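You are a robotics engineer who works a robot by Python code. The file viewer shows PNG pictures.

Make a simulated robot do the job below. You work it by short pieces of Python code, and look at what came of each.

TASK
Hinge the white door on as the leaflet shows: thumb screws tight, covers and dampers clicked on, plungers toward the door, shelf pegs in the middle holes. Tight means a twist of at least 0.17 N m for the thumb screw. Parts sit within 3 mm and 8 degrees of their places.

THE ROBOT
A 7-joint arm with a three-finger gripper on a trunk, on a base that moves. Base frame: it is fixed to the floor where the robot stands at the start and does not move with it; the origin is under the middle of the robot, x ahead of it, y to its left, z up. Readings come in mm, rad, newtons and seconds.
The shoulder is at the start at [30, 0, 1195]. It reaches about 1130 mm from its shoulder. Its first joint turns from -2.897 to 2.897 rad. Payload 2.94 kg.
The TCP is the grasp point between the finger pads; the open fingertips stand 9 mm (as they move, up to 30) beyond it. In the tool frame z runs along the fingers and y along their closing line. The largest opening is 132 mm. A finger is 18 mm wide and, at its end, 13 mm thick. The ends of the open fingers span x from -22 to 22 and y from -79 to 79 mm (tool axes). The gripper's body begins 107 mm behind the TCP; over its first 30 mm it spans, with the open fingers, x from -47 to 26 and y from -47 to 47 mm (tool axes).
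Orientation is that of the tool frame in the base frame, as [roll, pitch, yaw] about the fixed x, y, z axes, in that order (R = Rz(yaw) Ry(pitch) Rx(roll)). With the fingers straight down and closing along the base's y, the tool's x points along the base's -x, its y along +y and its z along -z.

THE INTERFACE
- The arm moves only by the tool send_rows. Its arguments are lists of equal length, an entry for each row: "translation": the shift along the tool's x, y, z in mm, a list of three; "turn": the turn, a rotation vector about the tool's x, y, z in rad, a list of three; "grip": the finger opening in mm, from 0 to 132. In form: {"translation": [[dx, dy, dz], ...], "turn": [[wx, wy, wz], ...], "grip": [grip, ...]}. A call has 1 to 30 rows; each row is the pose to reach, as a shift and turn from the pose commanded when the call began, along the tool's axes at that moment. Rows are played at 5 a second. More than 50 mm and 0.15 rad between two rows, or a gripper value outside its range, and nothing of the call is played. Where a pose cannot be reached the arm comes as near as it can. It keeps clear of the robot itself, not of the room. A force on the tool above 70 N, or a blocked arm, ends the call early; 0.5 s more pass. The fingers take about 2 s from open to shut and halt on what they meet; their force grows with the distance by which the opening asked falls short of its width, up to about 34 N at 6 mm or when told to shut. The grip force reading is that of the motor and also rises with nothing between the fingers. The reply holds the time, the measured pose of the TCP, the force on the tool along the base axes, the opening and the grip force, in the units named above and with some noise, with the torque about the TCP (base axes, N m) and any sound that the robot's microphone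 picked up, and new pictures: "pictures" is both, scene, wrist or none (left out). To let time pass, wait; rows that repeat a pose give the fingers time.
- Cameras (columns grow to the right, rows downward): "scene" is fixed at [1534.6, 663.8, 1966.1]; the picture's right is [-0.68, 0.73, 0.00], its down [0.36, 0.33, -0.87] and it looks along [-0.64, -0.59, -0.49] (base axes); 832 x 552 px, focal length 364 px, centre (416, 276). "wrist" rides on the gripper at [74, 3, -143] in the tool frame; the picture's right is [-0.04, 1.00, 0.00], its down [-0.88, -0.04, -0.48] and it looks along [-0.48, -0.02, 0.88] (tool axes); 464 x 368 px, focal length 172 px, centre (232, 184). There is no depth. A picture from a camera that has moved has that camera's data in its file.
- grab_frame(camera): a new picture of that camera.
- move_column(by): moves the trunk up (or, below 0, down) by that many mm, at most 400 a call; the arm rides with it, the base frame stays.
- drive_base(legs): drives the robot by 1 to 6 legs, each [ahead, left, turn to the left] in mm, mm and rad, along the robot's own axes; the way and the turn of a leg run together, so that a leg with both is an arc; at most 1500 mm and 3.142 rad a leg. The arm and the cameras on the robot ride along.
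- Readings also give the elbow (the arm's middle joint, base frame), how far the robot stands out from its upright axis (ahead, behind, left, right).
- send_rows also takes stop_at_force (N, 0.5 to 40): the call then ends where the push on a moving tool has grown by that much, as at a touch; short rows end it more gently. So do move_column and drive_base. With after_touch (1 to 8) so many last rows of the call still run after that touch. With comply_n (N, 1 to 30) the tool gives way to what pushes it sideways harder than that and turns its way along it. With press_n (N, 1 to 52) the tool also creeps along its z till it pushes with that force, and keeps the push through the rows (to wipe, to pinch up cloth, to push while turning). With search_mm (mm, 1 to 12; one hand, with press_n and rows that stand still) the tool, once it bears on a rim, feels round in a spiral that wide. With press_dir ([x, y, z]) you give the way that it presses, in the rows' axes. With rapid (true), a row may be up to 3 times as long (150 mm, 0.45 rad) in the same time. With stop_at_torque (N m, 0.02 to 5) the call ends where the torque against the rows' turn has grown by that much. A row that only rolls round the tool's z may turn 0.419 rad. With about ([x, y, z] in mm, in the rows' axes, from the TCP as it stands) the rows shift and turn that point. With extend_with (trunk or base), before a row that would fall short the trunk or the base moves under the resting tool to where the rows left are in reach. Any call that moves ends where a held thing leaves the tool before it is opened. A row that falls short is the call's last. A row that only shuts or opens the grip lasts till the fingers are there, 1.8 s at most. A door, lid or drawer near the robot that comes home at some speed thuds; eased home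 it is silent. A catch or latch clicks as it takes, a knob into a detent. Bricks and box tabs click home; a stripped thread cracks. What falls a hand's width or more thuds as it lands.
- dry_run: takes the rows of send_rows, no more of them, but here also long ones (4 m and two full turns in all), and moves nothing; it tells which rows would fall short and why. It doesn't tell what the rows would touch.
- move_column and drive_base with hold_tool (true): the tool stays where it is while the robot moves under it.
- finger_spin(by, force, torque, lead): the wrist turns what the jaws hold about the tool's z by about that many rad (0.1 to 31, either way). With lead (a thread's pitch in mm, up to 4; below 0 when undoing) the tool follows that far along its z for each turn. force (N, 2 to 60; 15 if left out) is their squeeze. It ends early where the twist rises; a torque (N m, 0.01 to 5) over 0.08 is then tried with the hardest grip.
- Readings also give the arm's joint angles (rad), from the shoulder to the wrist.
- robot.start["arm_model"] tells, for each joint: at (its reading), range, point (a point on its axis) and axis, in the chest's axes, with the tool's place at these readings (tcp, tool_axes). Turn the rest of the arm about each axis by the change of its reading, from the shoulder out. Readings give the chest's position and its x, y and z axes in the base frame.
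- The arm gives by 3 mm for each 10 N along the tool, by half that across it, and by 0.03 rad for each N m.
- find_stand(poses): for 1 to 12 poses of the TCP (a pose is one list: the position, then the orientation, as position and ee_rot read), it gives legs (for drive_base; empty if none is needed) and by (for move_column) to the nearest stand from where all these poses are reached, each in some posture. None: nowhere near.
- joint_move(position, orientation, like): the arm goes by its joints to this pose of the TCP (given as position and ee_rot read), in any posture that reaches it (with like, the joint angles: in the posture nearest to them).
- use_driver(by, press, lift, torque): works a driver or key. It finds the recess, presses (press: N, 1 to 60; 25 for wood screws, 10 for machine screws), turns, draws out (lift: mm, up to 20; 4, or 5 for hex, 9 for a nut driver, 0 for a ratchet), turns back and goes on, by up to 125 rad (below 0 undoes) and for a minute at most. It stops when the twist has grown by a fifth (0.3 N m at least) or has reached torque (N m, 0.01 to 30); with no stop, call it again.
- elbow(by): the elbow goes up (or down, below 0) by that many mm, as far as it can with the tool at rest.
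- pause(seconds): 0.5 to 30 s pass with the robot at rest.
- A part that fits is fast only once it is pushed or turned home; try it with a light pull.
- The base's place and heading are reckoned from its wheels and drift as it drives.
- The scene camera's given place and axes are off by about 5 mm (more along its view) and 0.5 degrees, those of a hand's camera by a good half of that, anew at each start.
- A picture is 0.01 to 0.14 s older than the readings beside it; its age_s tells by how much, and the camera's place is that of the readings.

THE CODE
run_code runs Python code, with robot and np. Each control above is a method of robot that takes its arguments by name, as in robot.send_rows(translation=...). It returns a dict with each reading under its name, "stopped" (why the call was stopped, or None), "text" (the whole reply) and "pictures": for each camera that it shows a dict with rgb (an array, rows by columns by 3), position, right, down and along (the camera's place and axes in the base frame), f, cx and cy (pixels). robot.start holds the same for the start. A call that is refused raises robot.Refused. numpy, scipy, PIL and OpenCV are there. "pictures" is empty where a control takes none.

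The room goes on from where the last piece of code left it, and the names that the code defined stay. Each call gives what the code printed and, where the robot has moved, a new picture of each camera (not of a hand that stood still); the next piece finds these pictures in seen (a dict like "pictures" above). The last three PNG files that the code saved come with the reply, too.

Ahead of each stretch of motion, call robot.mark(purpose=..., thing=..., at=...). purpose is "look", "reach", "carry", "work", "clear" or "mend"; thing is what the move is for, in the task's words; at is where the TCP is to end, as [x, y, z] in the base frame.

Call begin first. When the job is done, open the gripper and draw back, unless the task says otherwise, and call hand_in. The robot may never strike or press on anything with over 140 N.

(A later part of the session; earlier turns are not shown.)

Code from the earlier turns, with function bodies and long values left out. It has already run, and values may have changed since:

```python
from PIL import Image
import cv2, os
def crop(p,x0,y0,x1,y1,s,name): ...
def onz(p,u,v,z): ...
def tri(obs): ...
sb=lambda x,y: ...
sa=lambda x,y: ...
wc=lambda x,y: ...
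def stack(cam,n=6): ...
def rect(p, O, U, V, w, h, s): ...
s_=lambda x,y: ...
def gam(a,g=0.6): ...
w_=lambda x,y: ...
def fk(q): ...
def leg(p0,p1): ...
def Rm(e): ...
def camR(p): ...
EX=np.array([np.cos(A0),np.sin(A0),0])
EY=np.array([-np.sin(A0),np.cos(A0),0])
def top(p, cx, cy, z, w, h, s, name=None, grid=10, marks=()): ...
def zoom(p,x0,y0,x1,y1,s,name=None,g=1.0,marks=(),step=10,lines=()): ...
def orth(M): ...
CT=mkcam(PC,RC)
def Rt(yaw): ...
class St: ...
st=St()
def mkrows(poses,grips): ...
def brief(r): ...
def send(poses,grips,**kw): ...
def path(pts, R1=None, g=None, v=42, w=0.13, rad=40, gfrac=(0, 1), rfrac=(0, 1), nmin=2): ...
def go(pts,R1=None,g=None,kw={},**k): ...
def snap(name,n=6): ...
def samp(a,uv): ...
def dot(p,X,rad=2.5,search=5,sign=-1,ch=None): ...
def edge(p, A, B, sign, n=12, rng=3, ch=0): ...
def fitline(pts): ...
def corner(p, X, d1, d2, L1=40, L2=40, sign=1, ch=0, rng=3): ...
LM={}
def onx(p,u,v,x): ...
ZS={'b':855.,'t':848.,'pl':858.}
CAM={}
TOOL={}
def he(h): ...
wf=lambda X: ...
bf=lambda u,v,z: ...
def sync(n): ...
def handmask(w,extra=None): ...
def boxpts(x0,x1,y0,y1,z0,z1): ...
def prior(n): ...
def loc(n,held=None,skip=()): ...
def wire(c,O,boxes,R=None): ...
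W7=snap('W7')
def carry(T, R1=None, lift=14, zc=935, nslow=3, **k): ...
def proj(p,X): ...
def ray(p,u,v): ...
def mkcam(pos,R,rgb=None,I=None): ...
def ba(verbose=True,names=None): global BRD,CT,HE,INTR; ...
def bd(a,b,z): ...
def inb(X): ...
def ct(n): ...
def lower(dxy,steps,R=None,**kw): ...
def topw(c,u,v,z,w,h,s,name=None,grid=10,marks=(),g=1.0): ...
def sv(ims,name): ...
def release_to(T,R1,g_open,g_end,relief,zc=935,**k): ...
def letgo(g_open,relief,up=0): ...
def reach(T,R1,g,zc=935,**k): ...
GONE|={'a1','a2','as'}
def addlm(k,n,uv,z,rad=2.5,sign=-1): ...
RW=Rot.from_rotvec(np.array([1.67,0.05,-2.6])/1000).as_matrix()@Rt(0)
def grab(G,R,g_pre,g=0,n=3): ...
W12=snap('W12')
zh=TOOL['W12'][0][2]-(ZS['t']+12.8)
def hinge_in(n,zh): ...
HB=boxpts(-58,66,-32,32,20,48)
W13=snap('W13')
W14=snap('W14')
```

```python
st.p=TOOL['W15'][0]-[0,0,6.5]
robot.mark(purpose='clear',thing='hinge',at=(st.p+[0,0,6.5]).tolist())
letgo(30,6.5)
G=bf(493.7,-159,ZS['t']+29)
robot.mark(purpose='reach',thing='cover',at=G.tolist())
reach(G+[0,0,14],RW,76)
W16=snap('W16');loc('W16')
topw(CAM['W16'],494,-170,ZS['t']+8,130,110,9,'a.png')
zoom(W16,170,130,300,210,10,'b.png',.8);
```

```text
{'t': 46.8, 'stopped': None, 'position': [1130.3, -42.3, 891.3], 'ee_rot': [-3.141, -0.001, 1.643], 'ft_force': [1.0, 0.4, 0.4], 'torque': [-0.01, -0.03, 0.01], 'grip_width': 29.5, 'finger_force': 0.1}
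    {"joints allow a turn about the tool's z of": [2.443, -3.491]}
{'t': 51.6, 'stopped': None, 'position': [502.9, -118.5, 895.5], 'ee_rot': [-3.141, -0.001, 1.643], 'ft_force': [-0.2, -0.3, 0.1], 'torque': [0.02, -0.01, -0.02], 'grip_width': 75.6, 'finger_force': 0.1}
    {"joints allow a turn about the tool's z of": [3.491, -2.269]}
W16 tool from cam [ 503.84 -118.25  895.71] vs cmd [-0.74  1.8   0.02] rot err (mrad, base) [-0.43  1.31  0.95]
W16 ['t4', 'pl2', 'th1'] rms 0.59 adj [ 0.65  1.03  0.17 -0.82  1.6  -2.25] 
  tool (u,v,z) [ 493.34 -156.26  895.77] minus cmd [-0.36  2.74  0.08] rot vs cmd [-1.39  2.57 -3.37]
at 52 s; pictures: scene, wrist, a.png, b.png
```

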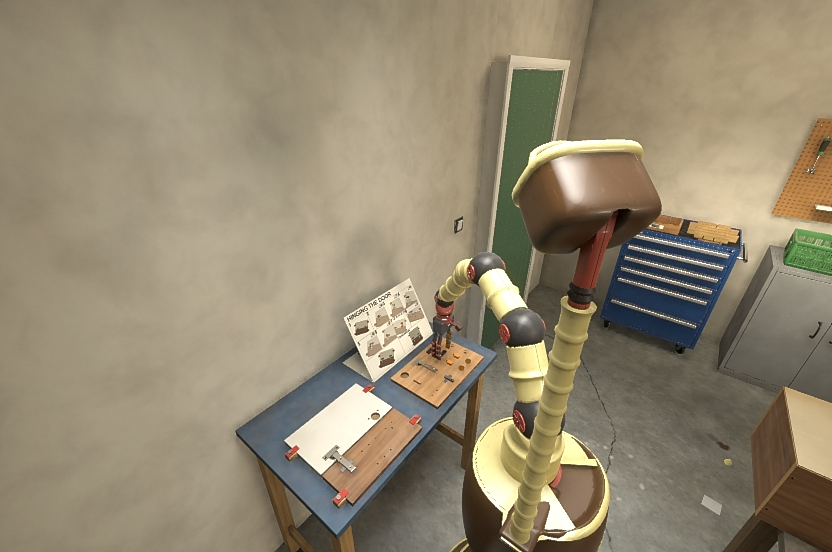

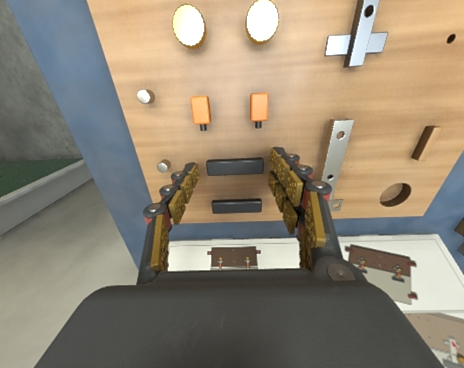

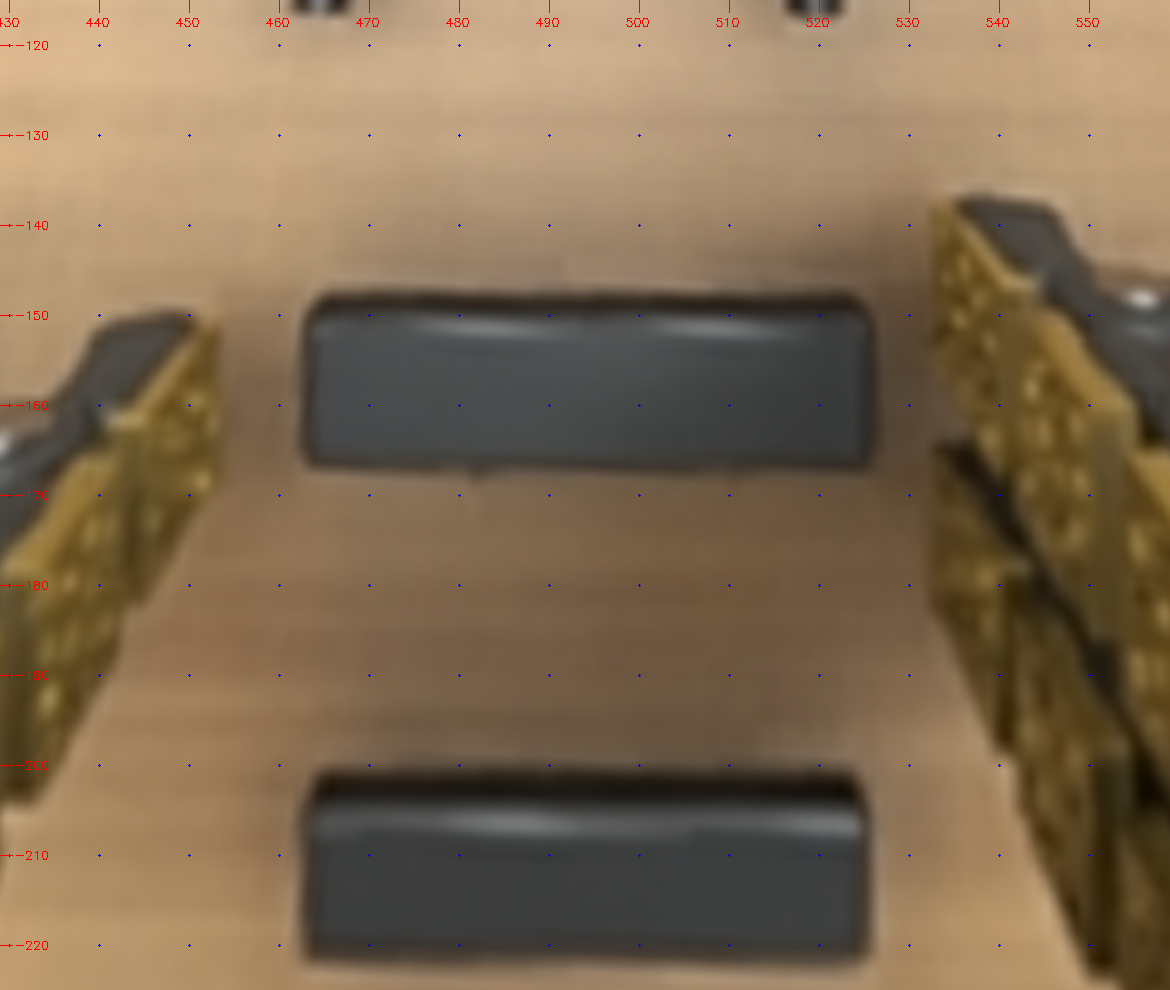

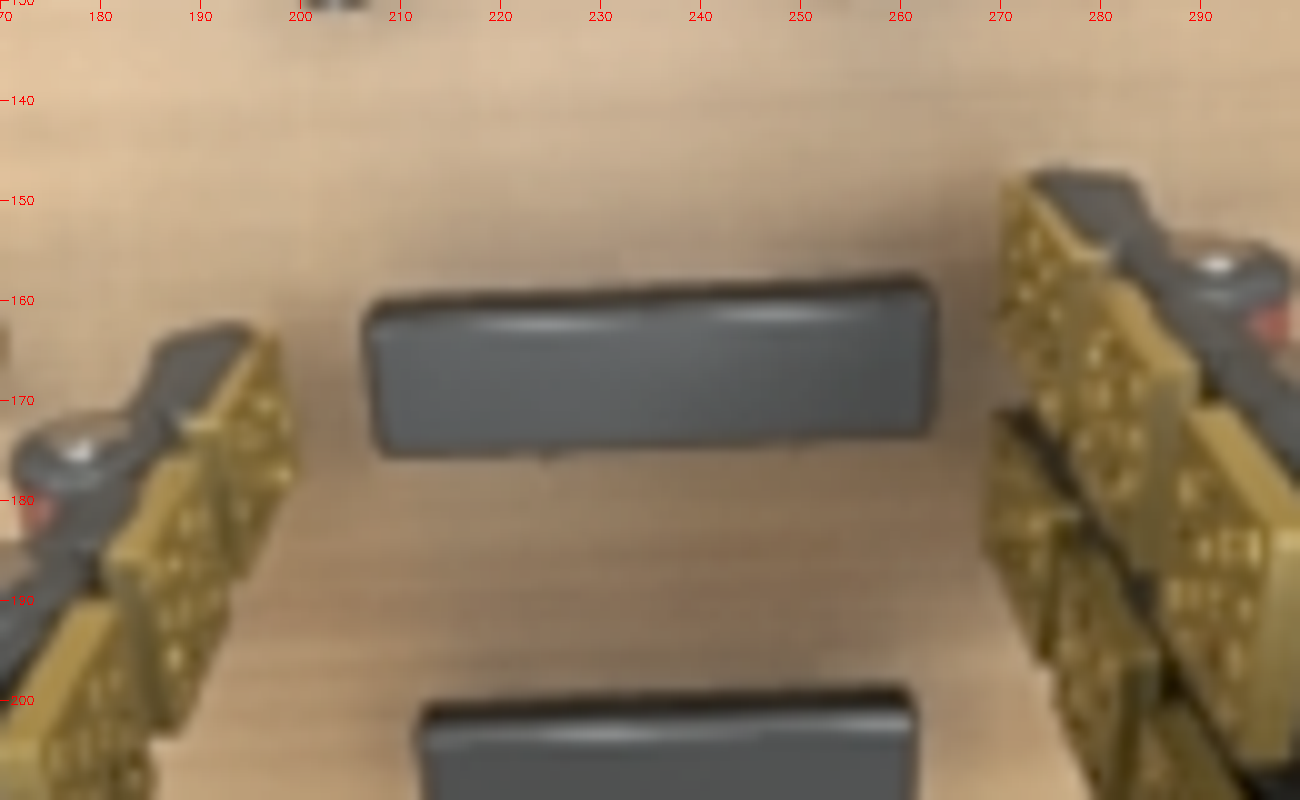

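```python
ba()
for q,x in(((270.2,147.7),21.5),((268,185.5),-21.5),((197.7,163),8.6),((199.8,177.5),-8.6),((250,147.8),21.5),((217.8,161.3),8.6)): print(onx(CT,*q,x))
print(wf(TOOL['W16'][0]))
sv([topw(CAM[n],494,-130,ZS['t']+8,90,110,8) for n in('W16','W12')],'a.png')
zoom(W16,130,0,300,140,8,'b.png',1);
```

```text
HE [ 0.5  -0.41  0.74  7.64 -4.41  3.5 ] INTR [172.05   0.02] BRD [1028.46  -15.29   75.28] {'b': 854.76, 't': 852.67, 'pl': 862.72} cost 110.8
W3 rms 0.11 adj [ 0.49 -0.78  0.74 -1.01 -0.68  0.56] [('d1', [-0.1, 0.4])]
W4 rms 0.16 adj [-0.18  0.22  0.29  0.62 -1.02 -0.51] [('bs', [-0.5, 0.1])]
W5 rms 0.16 adj [ 0.6  -0.14  0.1  -0.41 -0.53  1.37] [('bs', [-0.5, 0.0])]
W6 rms 0.16 adj [-0.2  -0.26 -0.31 -0.74  0.27  0.53] []
W7 rms 0.15 adj [ 0.27  0.87  0.74  0.02 -0.44  0.27] []
W8 rms 0.11 adj [ 0.02  0.24 -0.4  -0.08  0.01 -0.88] []
W9 rms 0.13 adj [-0.23 -0.26 -0.19  0.01 -0.09 -0.41] []
W10 rms 0.08 adj [-0.19  0.01 -0.19  0.17 -0.31  0.52] []
W11 rms 0.16 adj [ 0.43 -0.47 -0.77  0.05  1.33 -1.34] []
W12 rms 0.24 adj [-0.12 -0.06 -0.25  0.35  0.84 -1.51] []
W13 rms 0.10 adj [ 0.27  0.17 -0.04  0.22  0.68  0.37] []
W14 rms 0.10 adj [-0.46  0.46 -0.31  0.34  0.16  0.05] []
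W15 rms 0.11 adj [-0.76 -0.22  0.55  0.31  0.63  0.45] []
W16 rms 0.02 adj [ 0.05  0.22  0.04 -0.4  -0.09  0.48] []
[21.5  37.39 27.31]
[-21.5   37.26  26.2 ]
[  8.6  -37.85  26.7 ]
[ -8.6  -38.05  26.99]
[21.5  17.32 29.96]
[  8.6  -16.82  29.21]
[ 492.69 -157.02  895.64]
at 52 s; pictures: a.png, b.png
```

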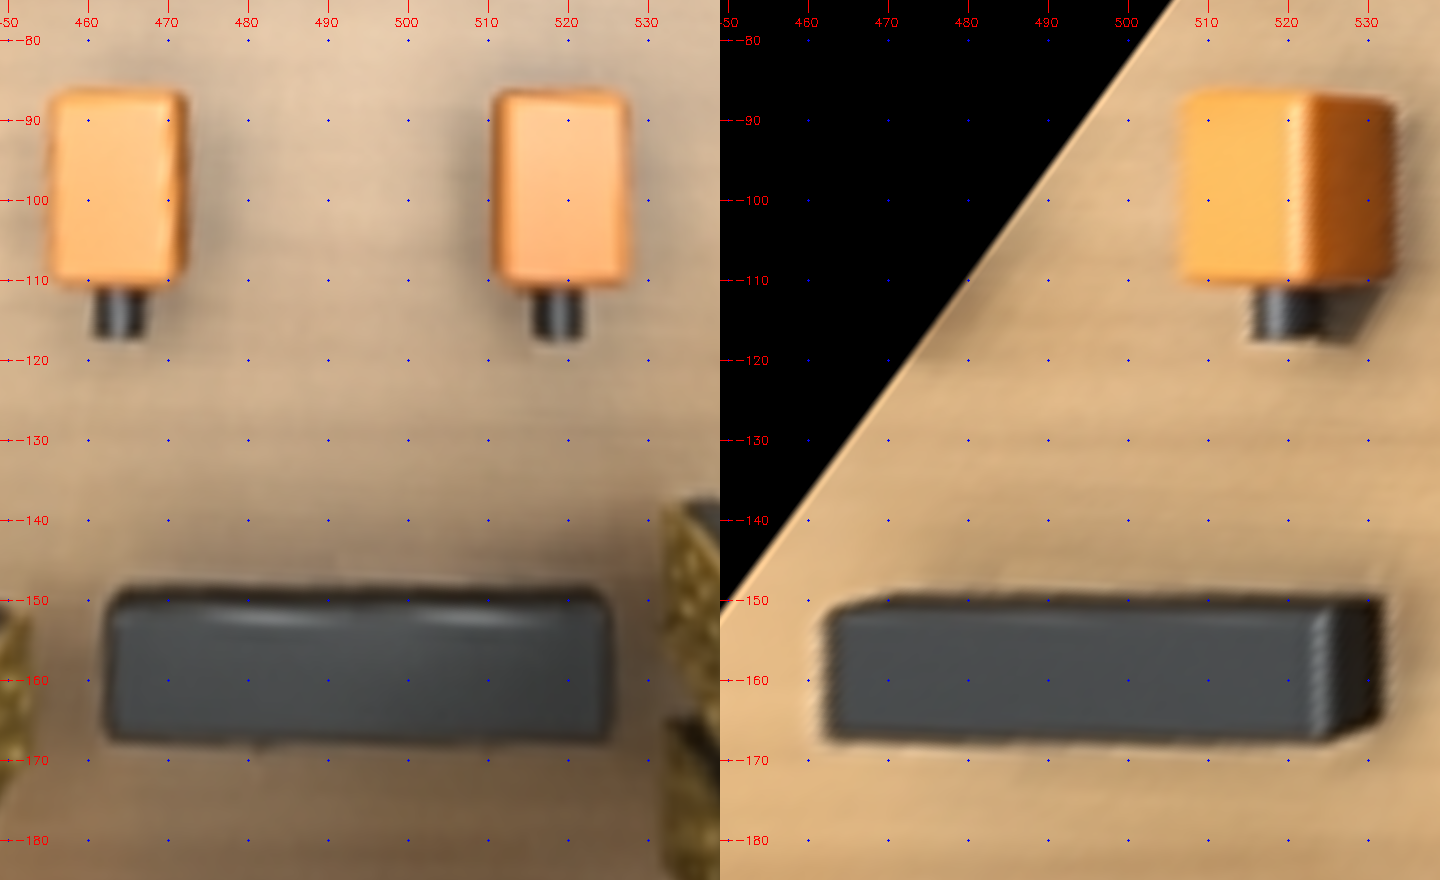

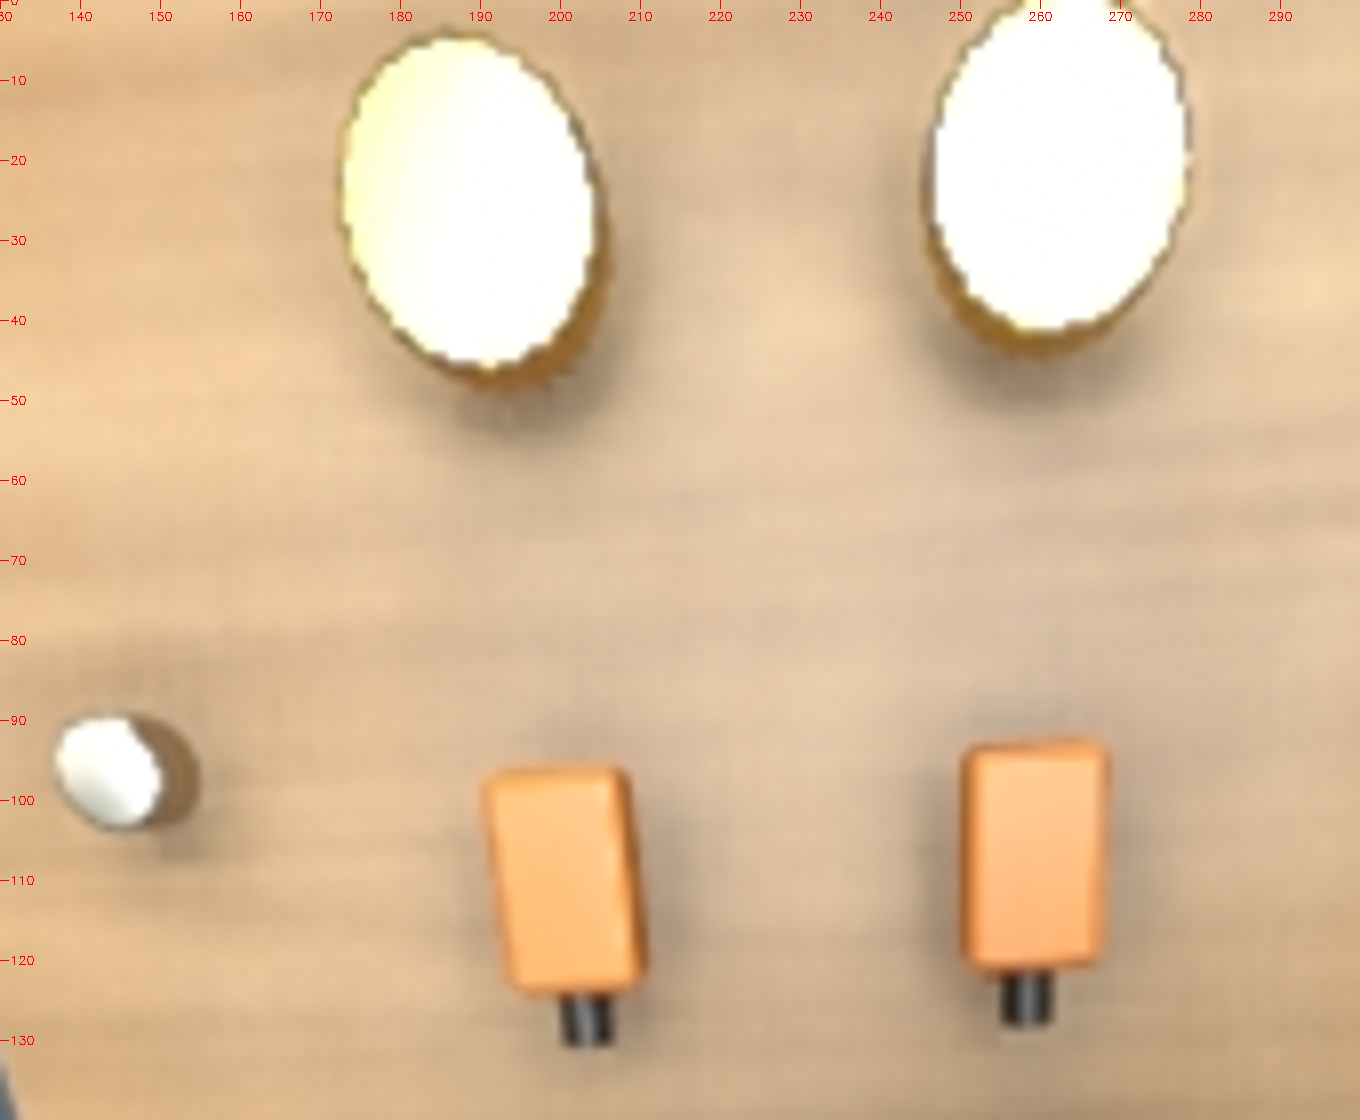

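```python
st.p=TOOL['W16'][0].copy()
G=bf(493.8,-159.0,883.0)
grab(G,RW,76)
CB=boxpts(-10,10,-33,33,20,46)
W17=snap('W17');loc('W17',CB)
def topt(n,x,y,z,w,h,s,name=None,grid=10,g=1.0):
    # rectified in the tool frame: tool y to the right, tool x up
    im=gam(rect(ct(n),[x+h/2,y-w/2,z],[0,1,0],[-1,0,0],w,h,s),g).copy()
    for b in np.arange(np.ceil((y-w/2)/grid)*grid,y+w/2,grid):
        a=int((b-y+w/2)*s);cv2.line(im,(a,0),(a,12),(255,0,0),1);cv2.putText(im,'%d'%b,(a-8,26),0,.4,(255,0,0),1)
        for c in np.arange(np.ceil((x-h/2)/grid)*grid,x+h/2,grid): cv2.circle(im,(a,int((x+h/2-c)*s)),2,(0,0,255),-1)
    for c in np.arange(np.ceil((x-h/2)/grid)*grid,x+h/2,grid):
        b=int((x+h/2-c)*s);cv2.line(im,(0,b),(12,b),(255,0,0),1);cv2.putText(im,'%d'%c,(14,b+4),0,.4,(255,0,0),1)
    if name: Image.fromarray(im).save(name)
    return im
zc_=TOOL['W17'][0][2]-ZS['t']-8;print(zc_)
topt('W17',0,0,zc_,100,60,14,'a.png');
```

```text
{'t': 54.0, 'stopped': None, 'position': [504.9, -120.3, 884.7], 'ee_rot': [3.139, -0.003, 1.643], 'ft_force': [0.9, 1.1, 3.3], 'torque': [-0.01, 0.01, -0.02], 'grip_width': 63.4, 'finger_force': 32.1}
    {'mean force': [0.86, 1.46, 2.88], "joints allow a turn about the tool's z of": [3.491, -2.269]}
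W17 tool from cam [ 505.93 -119.54  886.1 ] vs cmd [1.25 0.49 3.1 ] rot err (mrad, base) [-0.33 -1.03 -2.38]
W17 ['t4'] rms 0.00 adj [-0.28  0.1  -0.5   0.23  0.85  0.04] 
  tool (u,v,z) [ 494.26 -158.82  884.9 ] minus cmd [0.46 0.18 1.9 ] rot vs cmd [ 0.82 -0.87 -2.76]
24.23308811175616
at 54 s; pictures: scene, wrist, a.png
```

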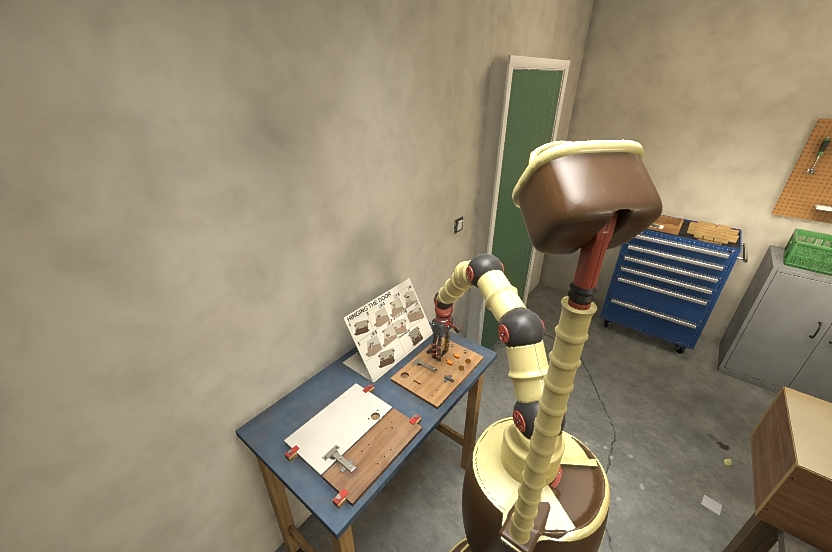

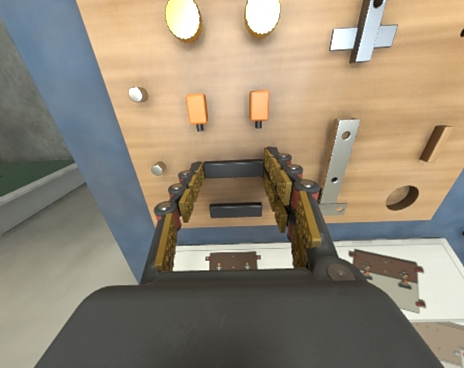

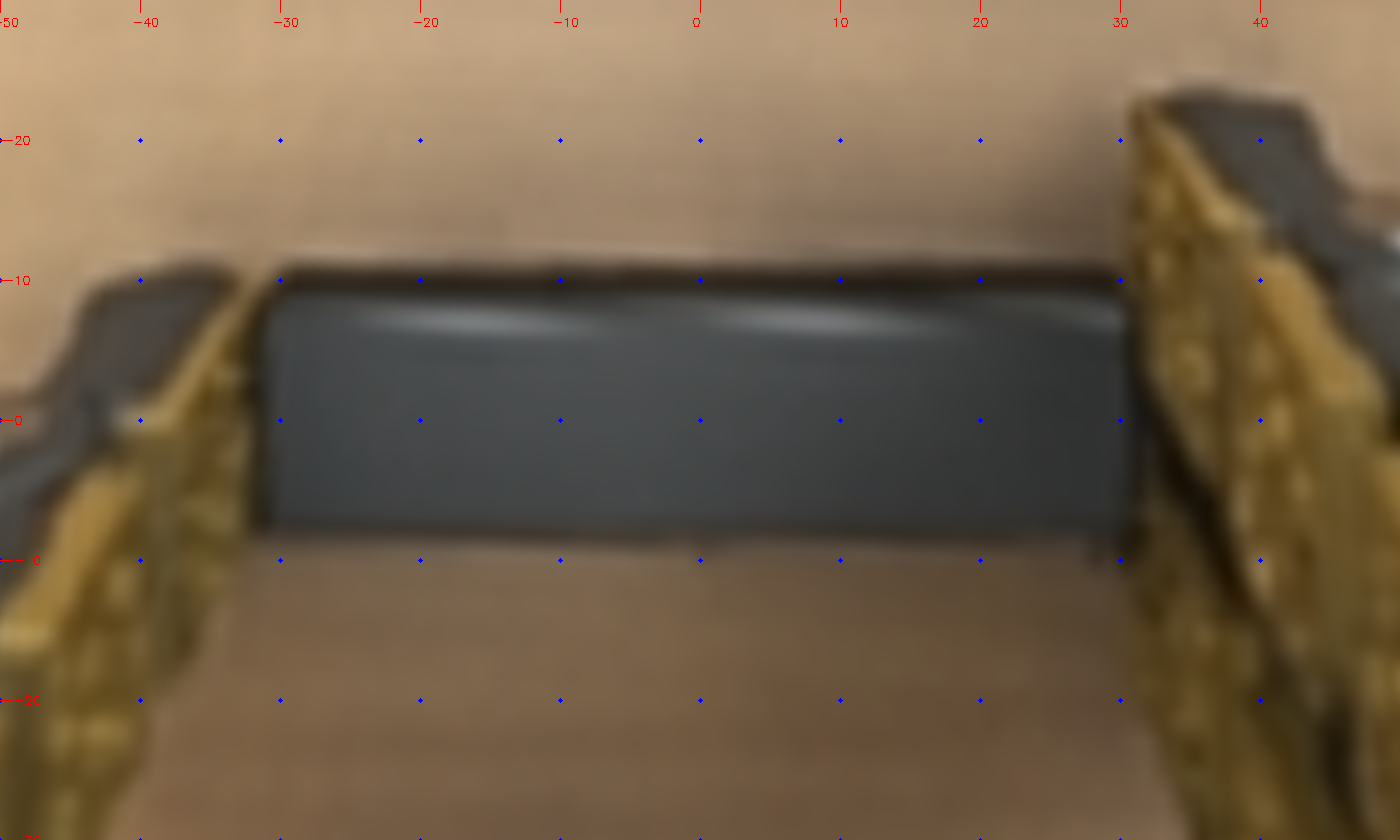

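```python
st.p=TOOL['W17'][0]-[0,0,1.4]
GONE|={'ac1','ac2'}
robot.mark(purpose='carry',thing='cover',at=bd(100.2,-76,33).tolist())
carry(bd(100.2,-76,33+21),lift=16,zc=940)
W18=snap('W18');loc('W18',CB);print(inb(TOOL['W18'][0]))
topt('W18',0,0,zc_,100,60,14,'a.png')
def topb(n,a,b,z,w,h,s,name=None,grid=10,g=1.0,marks=()):
    ex=bd(1,0,0)-bd(0,0,0);ey=bd(0,1,0)-bd(0,0,0)
    im=gam(rect(CAM[n],bd(a-w/2,b+h/2,z),ex,-ey,w,h,s),g).copy()
    for x in np.arange(np.ceil((a-w/2)/grid)*grid,a+w/2,grid):
        u=int((x-a+w/2)*s);cv2.line(im,(u,0),(u,12),(255,0,0),1);cv2.putText(im,'%d'%x,(u-14,26),0,.4,(255,0,0),1)
        for y in np.arange(np.ceil((b-h/2)/grid)*grid,b+h/2,grid): cv2.circle(im,(u,int((b+h/2-y)*s)),1,(0,0,255),-1)
    for y in np.arange(np.ceil((b-h/2)/grid)*grid,b+h/2,grid):
        v=int((b+h/2-y)*s);cv2.line(im,(0,v),(12,v),(255,0,0),1);cv2.putText(im,'%d'%y,(14,v+4),0,.4,(255,0,0),1)
    for m in marks: cv2.drawMarker(im,(int((m[0]-a+w/2)*s),int((b+h/2-m[1])*s)),(0,255,0),cv2.MARKER_CROSS,10,1)
    if name: Image.fromarray(im).save(name)
    return im
topb('W18',100,-30,12.8,90,140,8,'b.png',marks=[(100,18),(100,-28)])
topb('W18',100,-70,2,90,60,14,'c.png',marks=[(76,-76),(124,-76)]);
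```

```text
{'t': 59.6, 'stopped': None, 'position': [1133.0, -85.7, 908.6], 'ee_rot': [3.139, -0.003, 1.643], 'ft_force': [0.3, -0.2, -0.3], 'torque': [0.02, 0.02, 0.02], 'grip_width': 63.4, 'finger_force': 32.5}
    {"joints allow a turn about the tool's z of": [2.443, -3.316]}
W18 tool from cam [1133.34  -85.26  908.11] vs cmd [-0.75 -1.73 -0.65] rot err (mrad, base) [-0.47 -0.22 -0.72]
W18 ['b1', 'b2', 'bs', 'p1', 'p2', 'p3', 'bc1', 'bc2'] rms 0.19 adj [0.33 0.36 0.74 1.28 0.36 0.7 ] 
  tool (u,v,z) [1123.42 -173.18  909.09] minus cmd [-0.72 -1.53  0.33] rot vs cmd [ 1.8  -0.95 -1.26]
[ 99.49 -77.54  54.33]
at 60 s; pictures: scene, wrist, a.png, b.png, c.png
```

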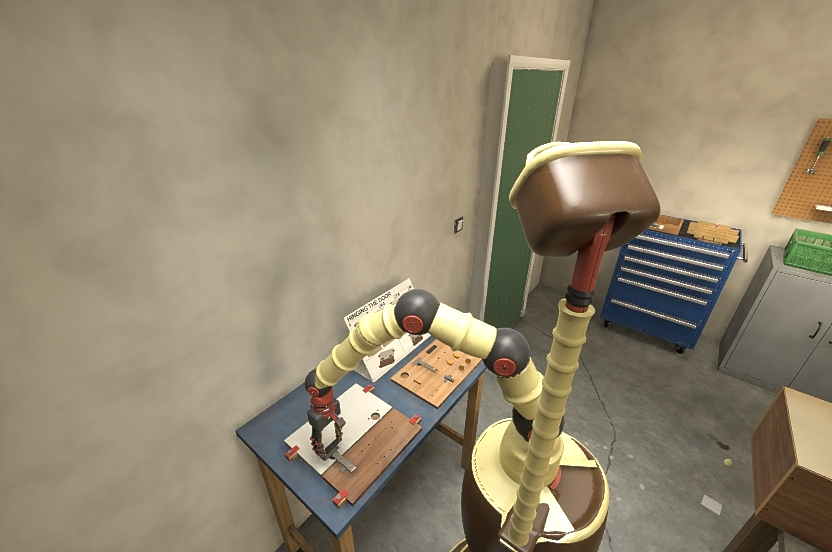

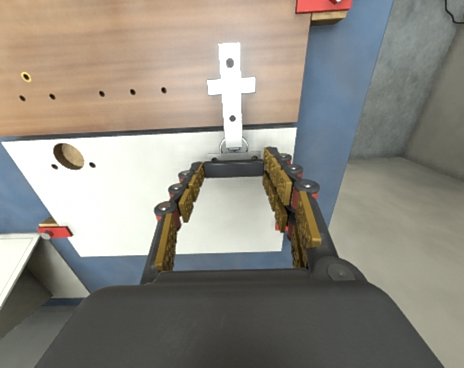

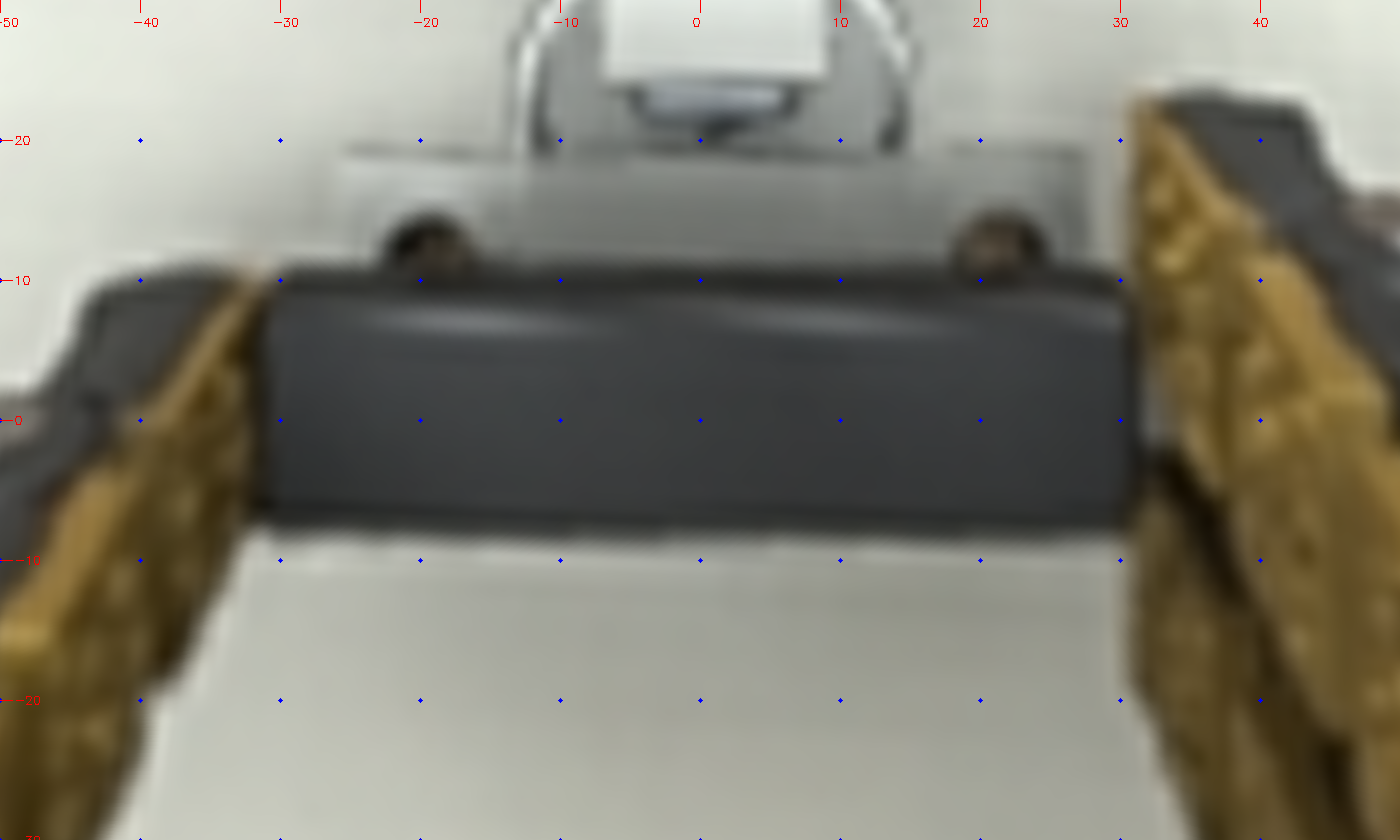

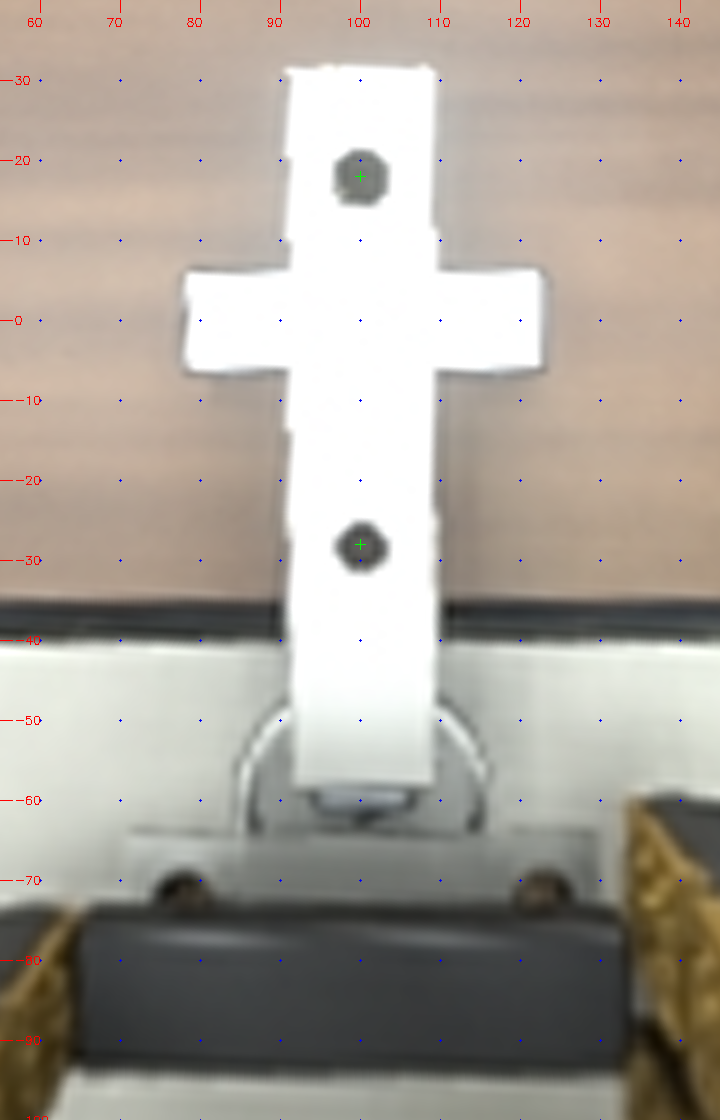

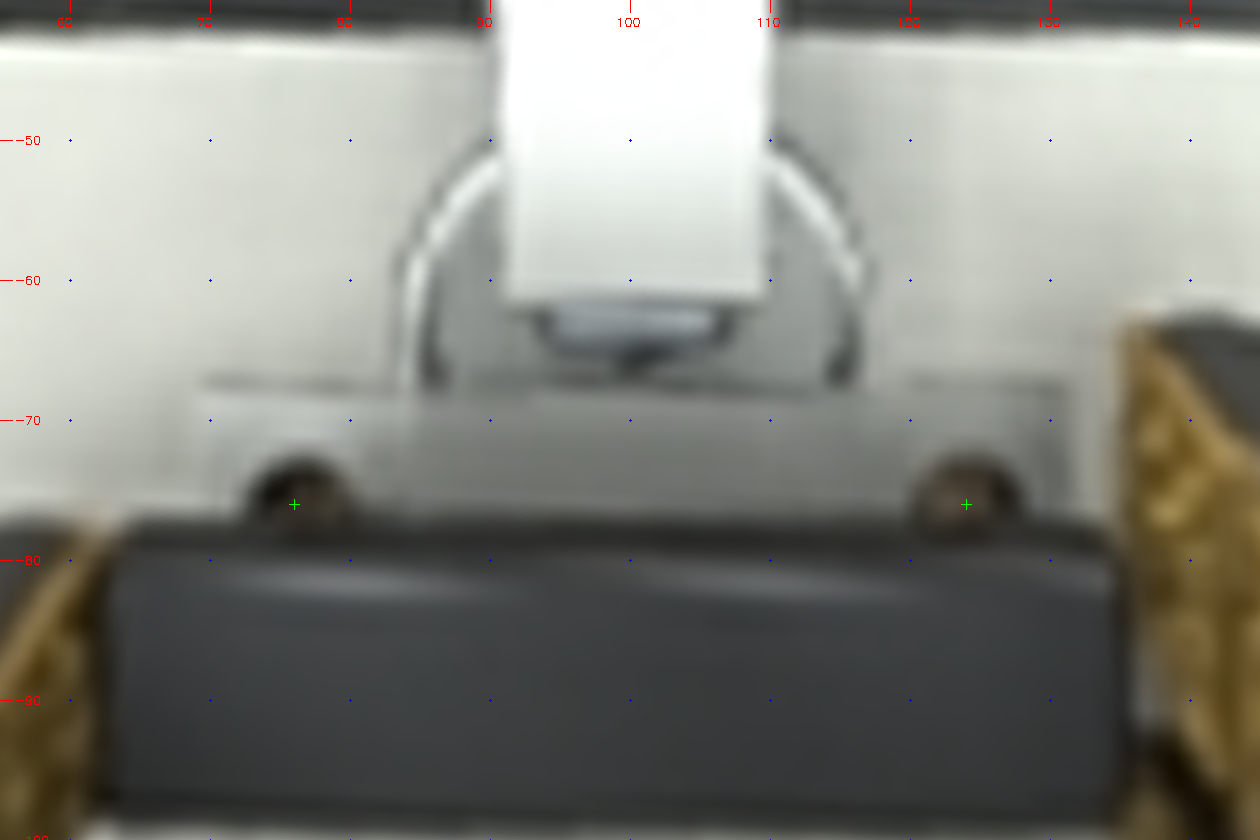

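```python
st.p=TOOL['W18'][0].copy()
r=lower(0.9*EX+1.25*EY,[3,3,2.5,2,2,2,2,2,1.5,1.5,1.5,1.5,1.5,1.5],stop_at_force=6)
W19=snap('W19');loc('W19',CB);print(inb(TOOL['W19'][0]))
topt('W19',0,0,zc_,100,60,14,'a.png');
```

```text
{'t': 62.5, 'stopped': "stopped in row 12: the force on the tool changed by as much as was asked; the commanded pose now lies on the row's line, as far along as the tool got", 'position': [1134.2, -84.3, 888.1], 'ee_rot': [3.141, -0.003, 1.643], 'ft_force': [-1.6, 3.0, -1.2], 'torque': [-0.06, 0.03, 0.02], 'grip_width': 63.4, 'finger_force': 32.7}
    {"joints allow a turn about the tool's z of": [2.443, -3.316], 'heard': 'snap', 'stopped in row 12': "the force on the tool changed by as much as was asked; the commanded pose now lies on the row's line, as far along as the tool got"}
W19 tool from cam [1133.95  -83.92  887.23] vs cmd [-0.25  0.38 -0.87] rot err (mrad, base) [ 0.53  1.38 -1.55]
W19 ['b2', 'p1', 'p2', 'p3', 'bc1', 'bc2'] rms 0.19 adj [0.25 0.44 0.81 1.56 0.22 2.33] 
  tool (u,v,z) [1124.35 -171.8   888.48] minus cmd [0.17 0.62 0.38] rot vs cmd [ 2.51  0.71 -0.04]
[100.42 -76.15  33.72]
at 62 s; pictures: scene, wrist, a.png
```

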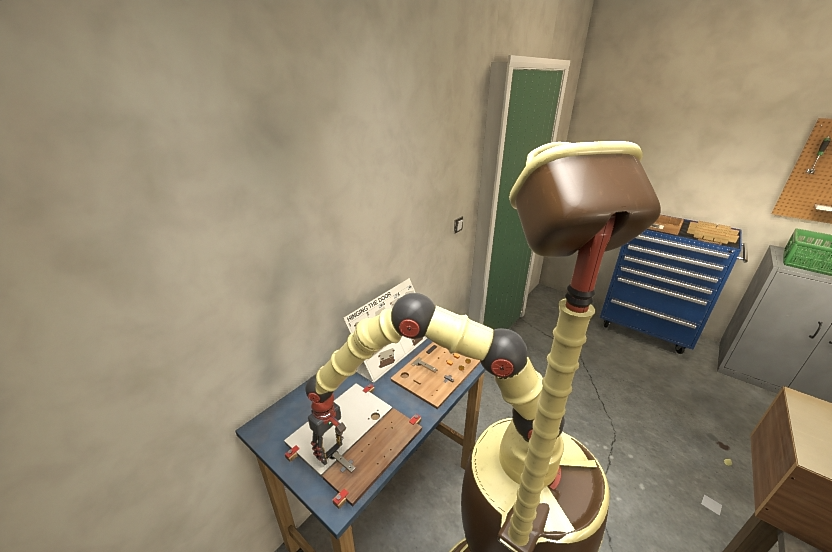

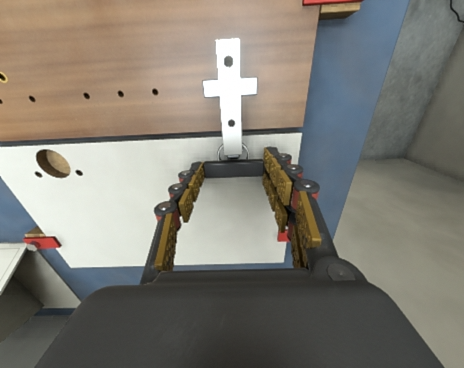

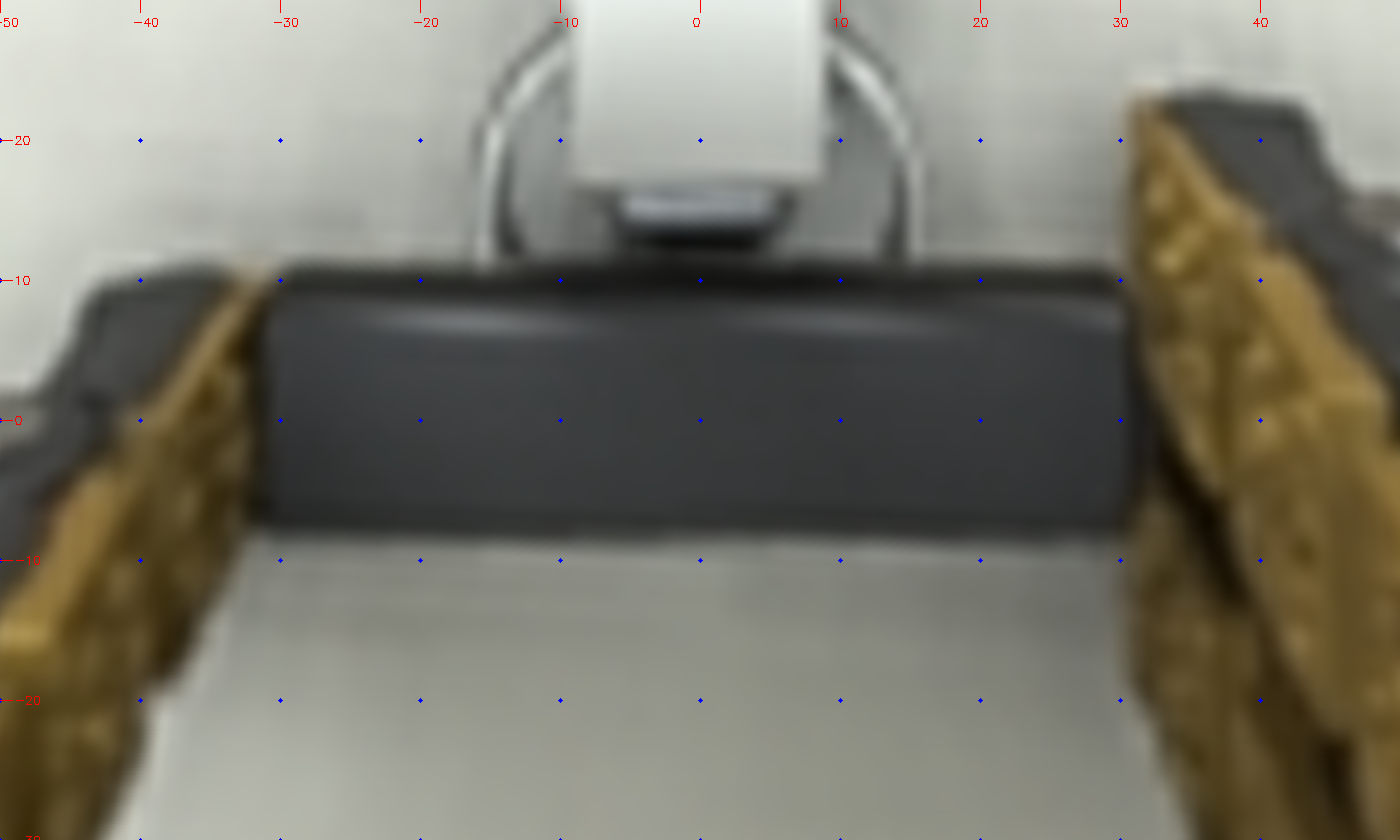

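```python
robot.mark(purpose='work',thing='cover (press home, light pull)',at=st.p.tolist())
def press(N,n=5):
    r=send([(st.p,st.R)]*n,[st.g]*n,press_n=N);return r
def tug(N=4,dist=5):
    # from a press: ease off, then pull lightly
    F=max(st.r['ft_force'][2],0);z0=st.p.copy();st.p=z0-[0,0,.41*F]
    up=N*.41
    r=send([(z0,st.R),(z0+[0,0,up],st.R),(z0+[0,0,up],st.R),(z0+[0,0,up],st.R)],[st.g]*4);st.z0=z0
    return r
press(18)
W20=snap('W20');loc('W20',CB);print(inb(TOOL['W20'][0]))
tug(5)
W21=snap('W21');loc('W21',CB);print(inb(TOOL['W21'][0]))
topt('W21',0,0,zc_,100,60,14,'a.png')
sv([topw(CAM[n],496,-35,ZS['t']+18,100,50,7.5) for n in('W16','W5')],'b.png')
zoom(W7,0,140,100,200,14,'c.png',.7);
```

```text
{'t': 63.7, 'stopped': None, 'position': [1134.2, -84.4, 888.0], 'ee_rot': [3.141, -0.005, 1.643], 'ft_force': [-5.2, 6.1, 19.3], 'torque': [0.12, 0.03, 0.0], 'grip_width': 63.4, 'finger_force': 33.0}
    {'mean force': [-4.1, 4.99, 16.06], "joints allow a turn about the tool's z of": [2.443, -3.316]}
W20 tool from cam [1133.93  -84.02  887.23] vs cmd [-0.27  0.38 -0.77] rot err (mrad, base) [ 1.92  1.43 -1.72]
W20 ['b2', 'p1', 'p2', 'p3', 'bc1', 'bc2'] rms 0.16 adj [0.27 0.5  0.78 1.34 0.28 2.25] 
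  tool (u,v,z) [1124.36 -171.85  888.39] minus cmd [0.19 0.68 0.39] rot vs cmd [ 3.98  0.86 -0.21]
[100.43 -76.19  33.63]
{'t': 64.6, 'stopped': None, 'position': [1134.1, -84.4, 888.1], 'ee_rot': [3.139, -0.005, 1.643], 'ft_force': [-0.9, 0.3, -5.0], 'torque': [-0.02, -0.04, -0.03], 'grip_width': 63.4, 'finger_force': 32.9}
    {'mean force': [-2.65, 1.53, -2.99], "joints allow a turn about the tool's z of": [2.443, -3.316]}
W21 tool from cam [1133.97  -84.04  887.24] vs cmd [-0.23  0.36 -2.81] rot err (mrad, base) [ 1.79  0.82 -2.37]
W21 ['b2', 'p1', 'p2', 'p3', 'bc1', 'bc2'] rms 0.17 adj [0.3  0.49 0.87 1.33 0.53 1.97] 
  tool (u,v,z) [1124.36 -171.87  888.54] minus cmd [ 0.18  0.65 -1.51] rot vs cmd [ 3.98 -0.18 -0.82]
[100.42 -76.22  33.78]
at 65 s; pictures: scene, wrist, a.png, b.png, c.png
```

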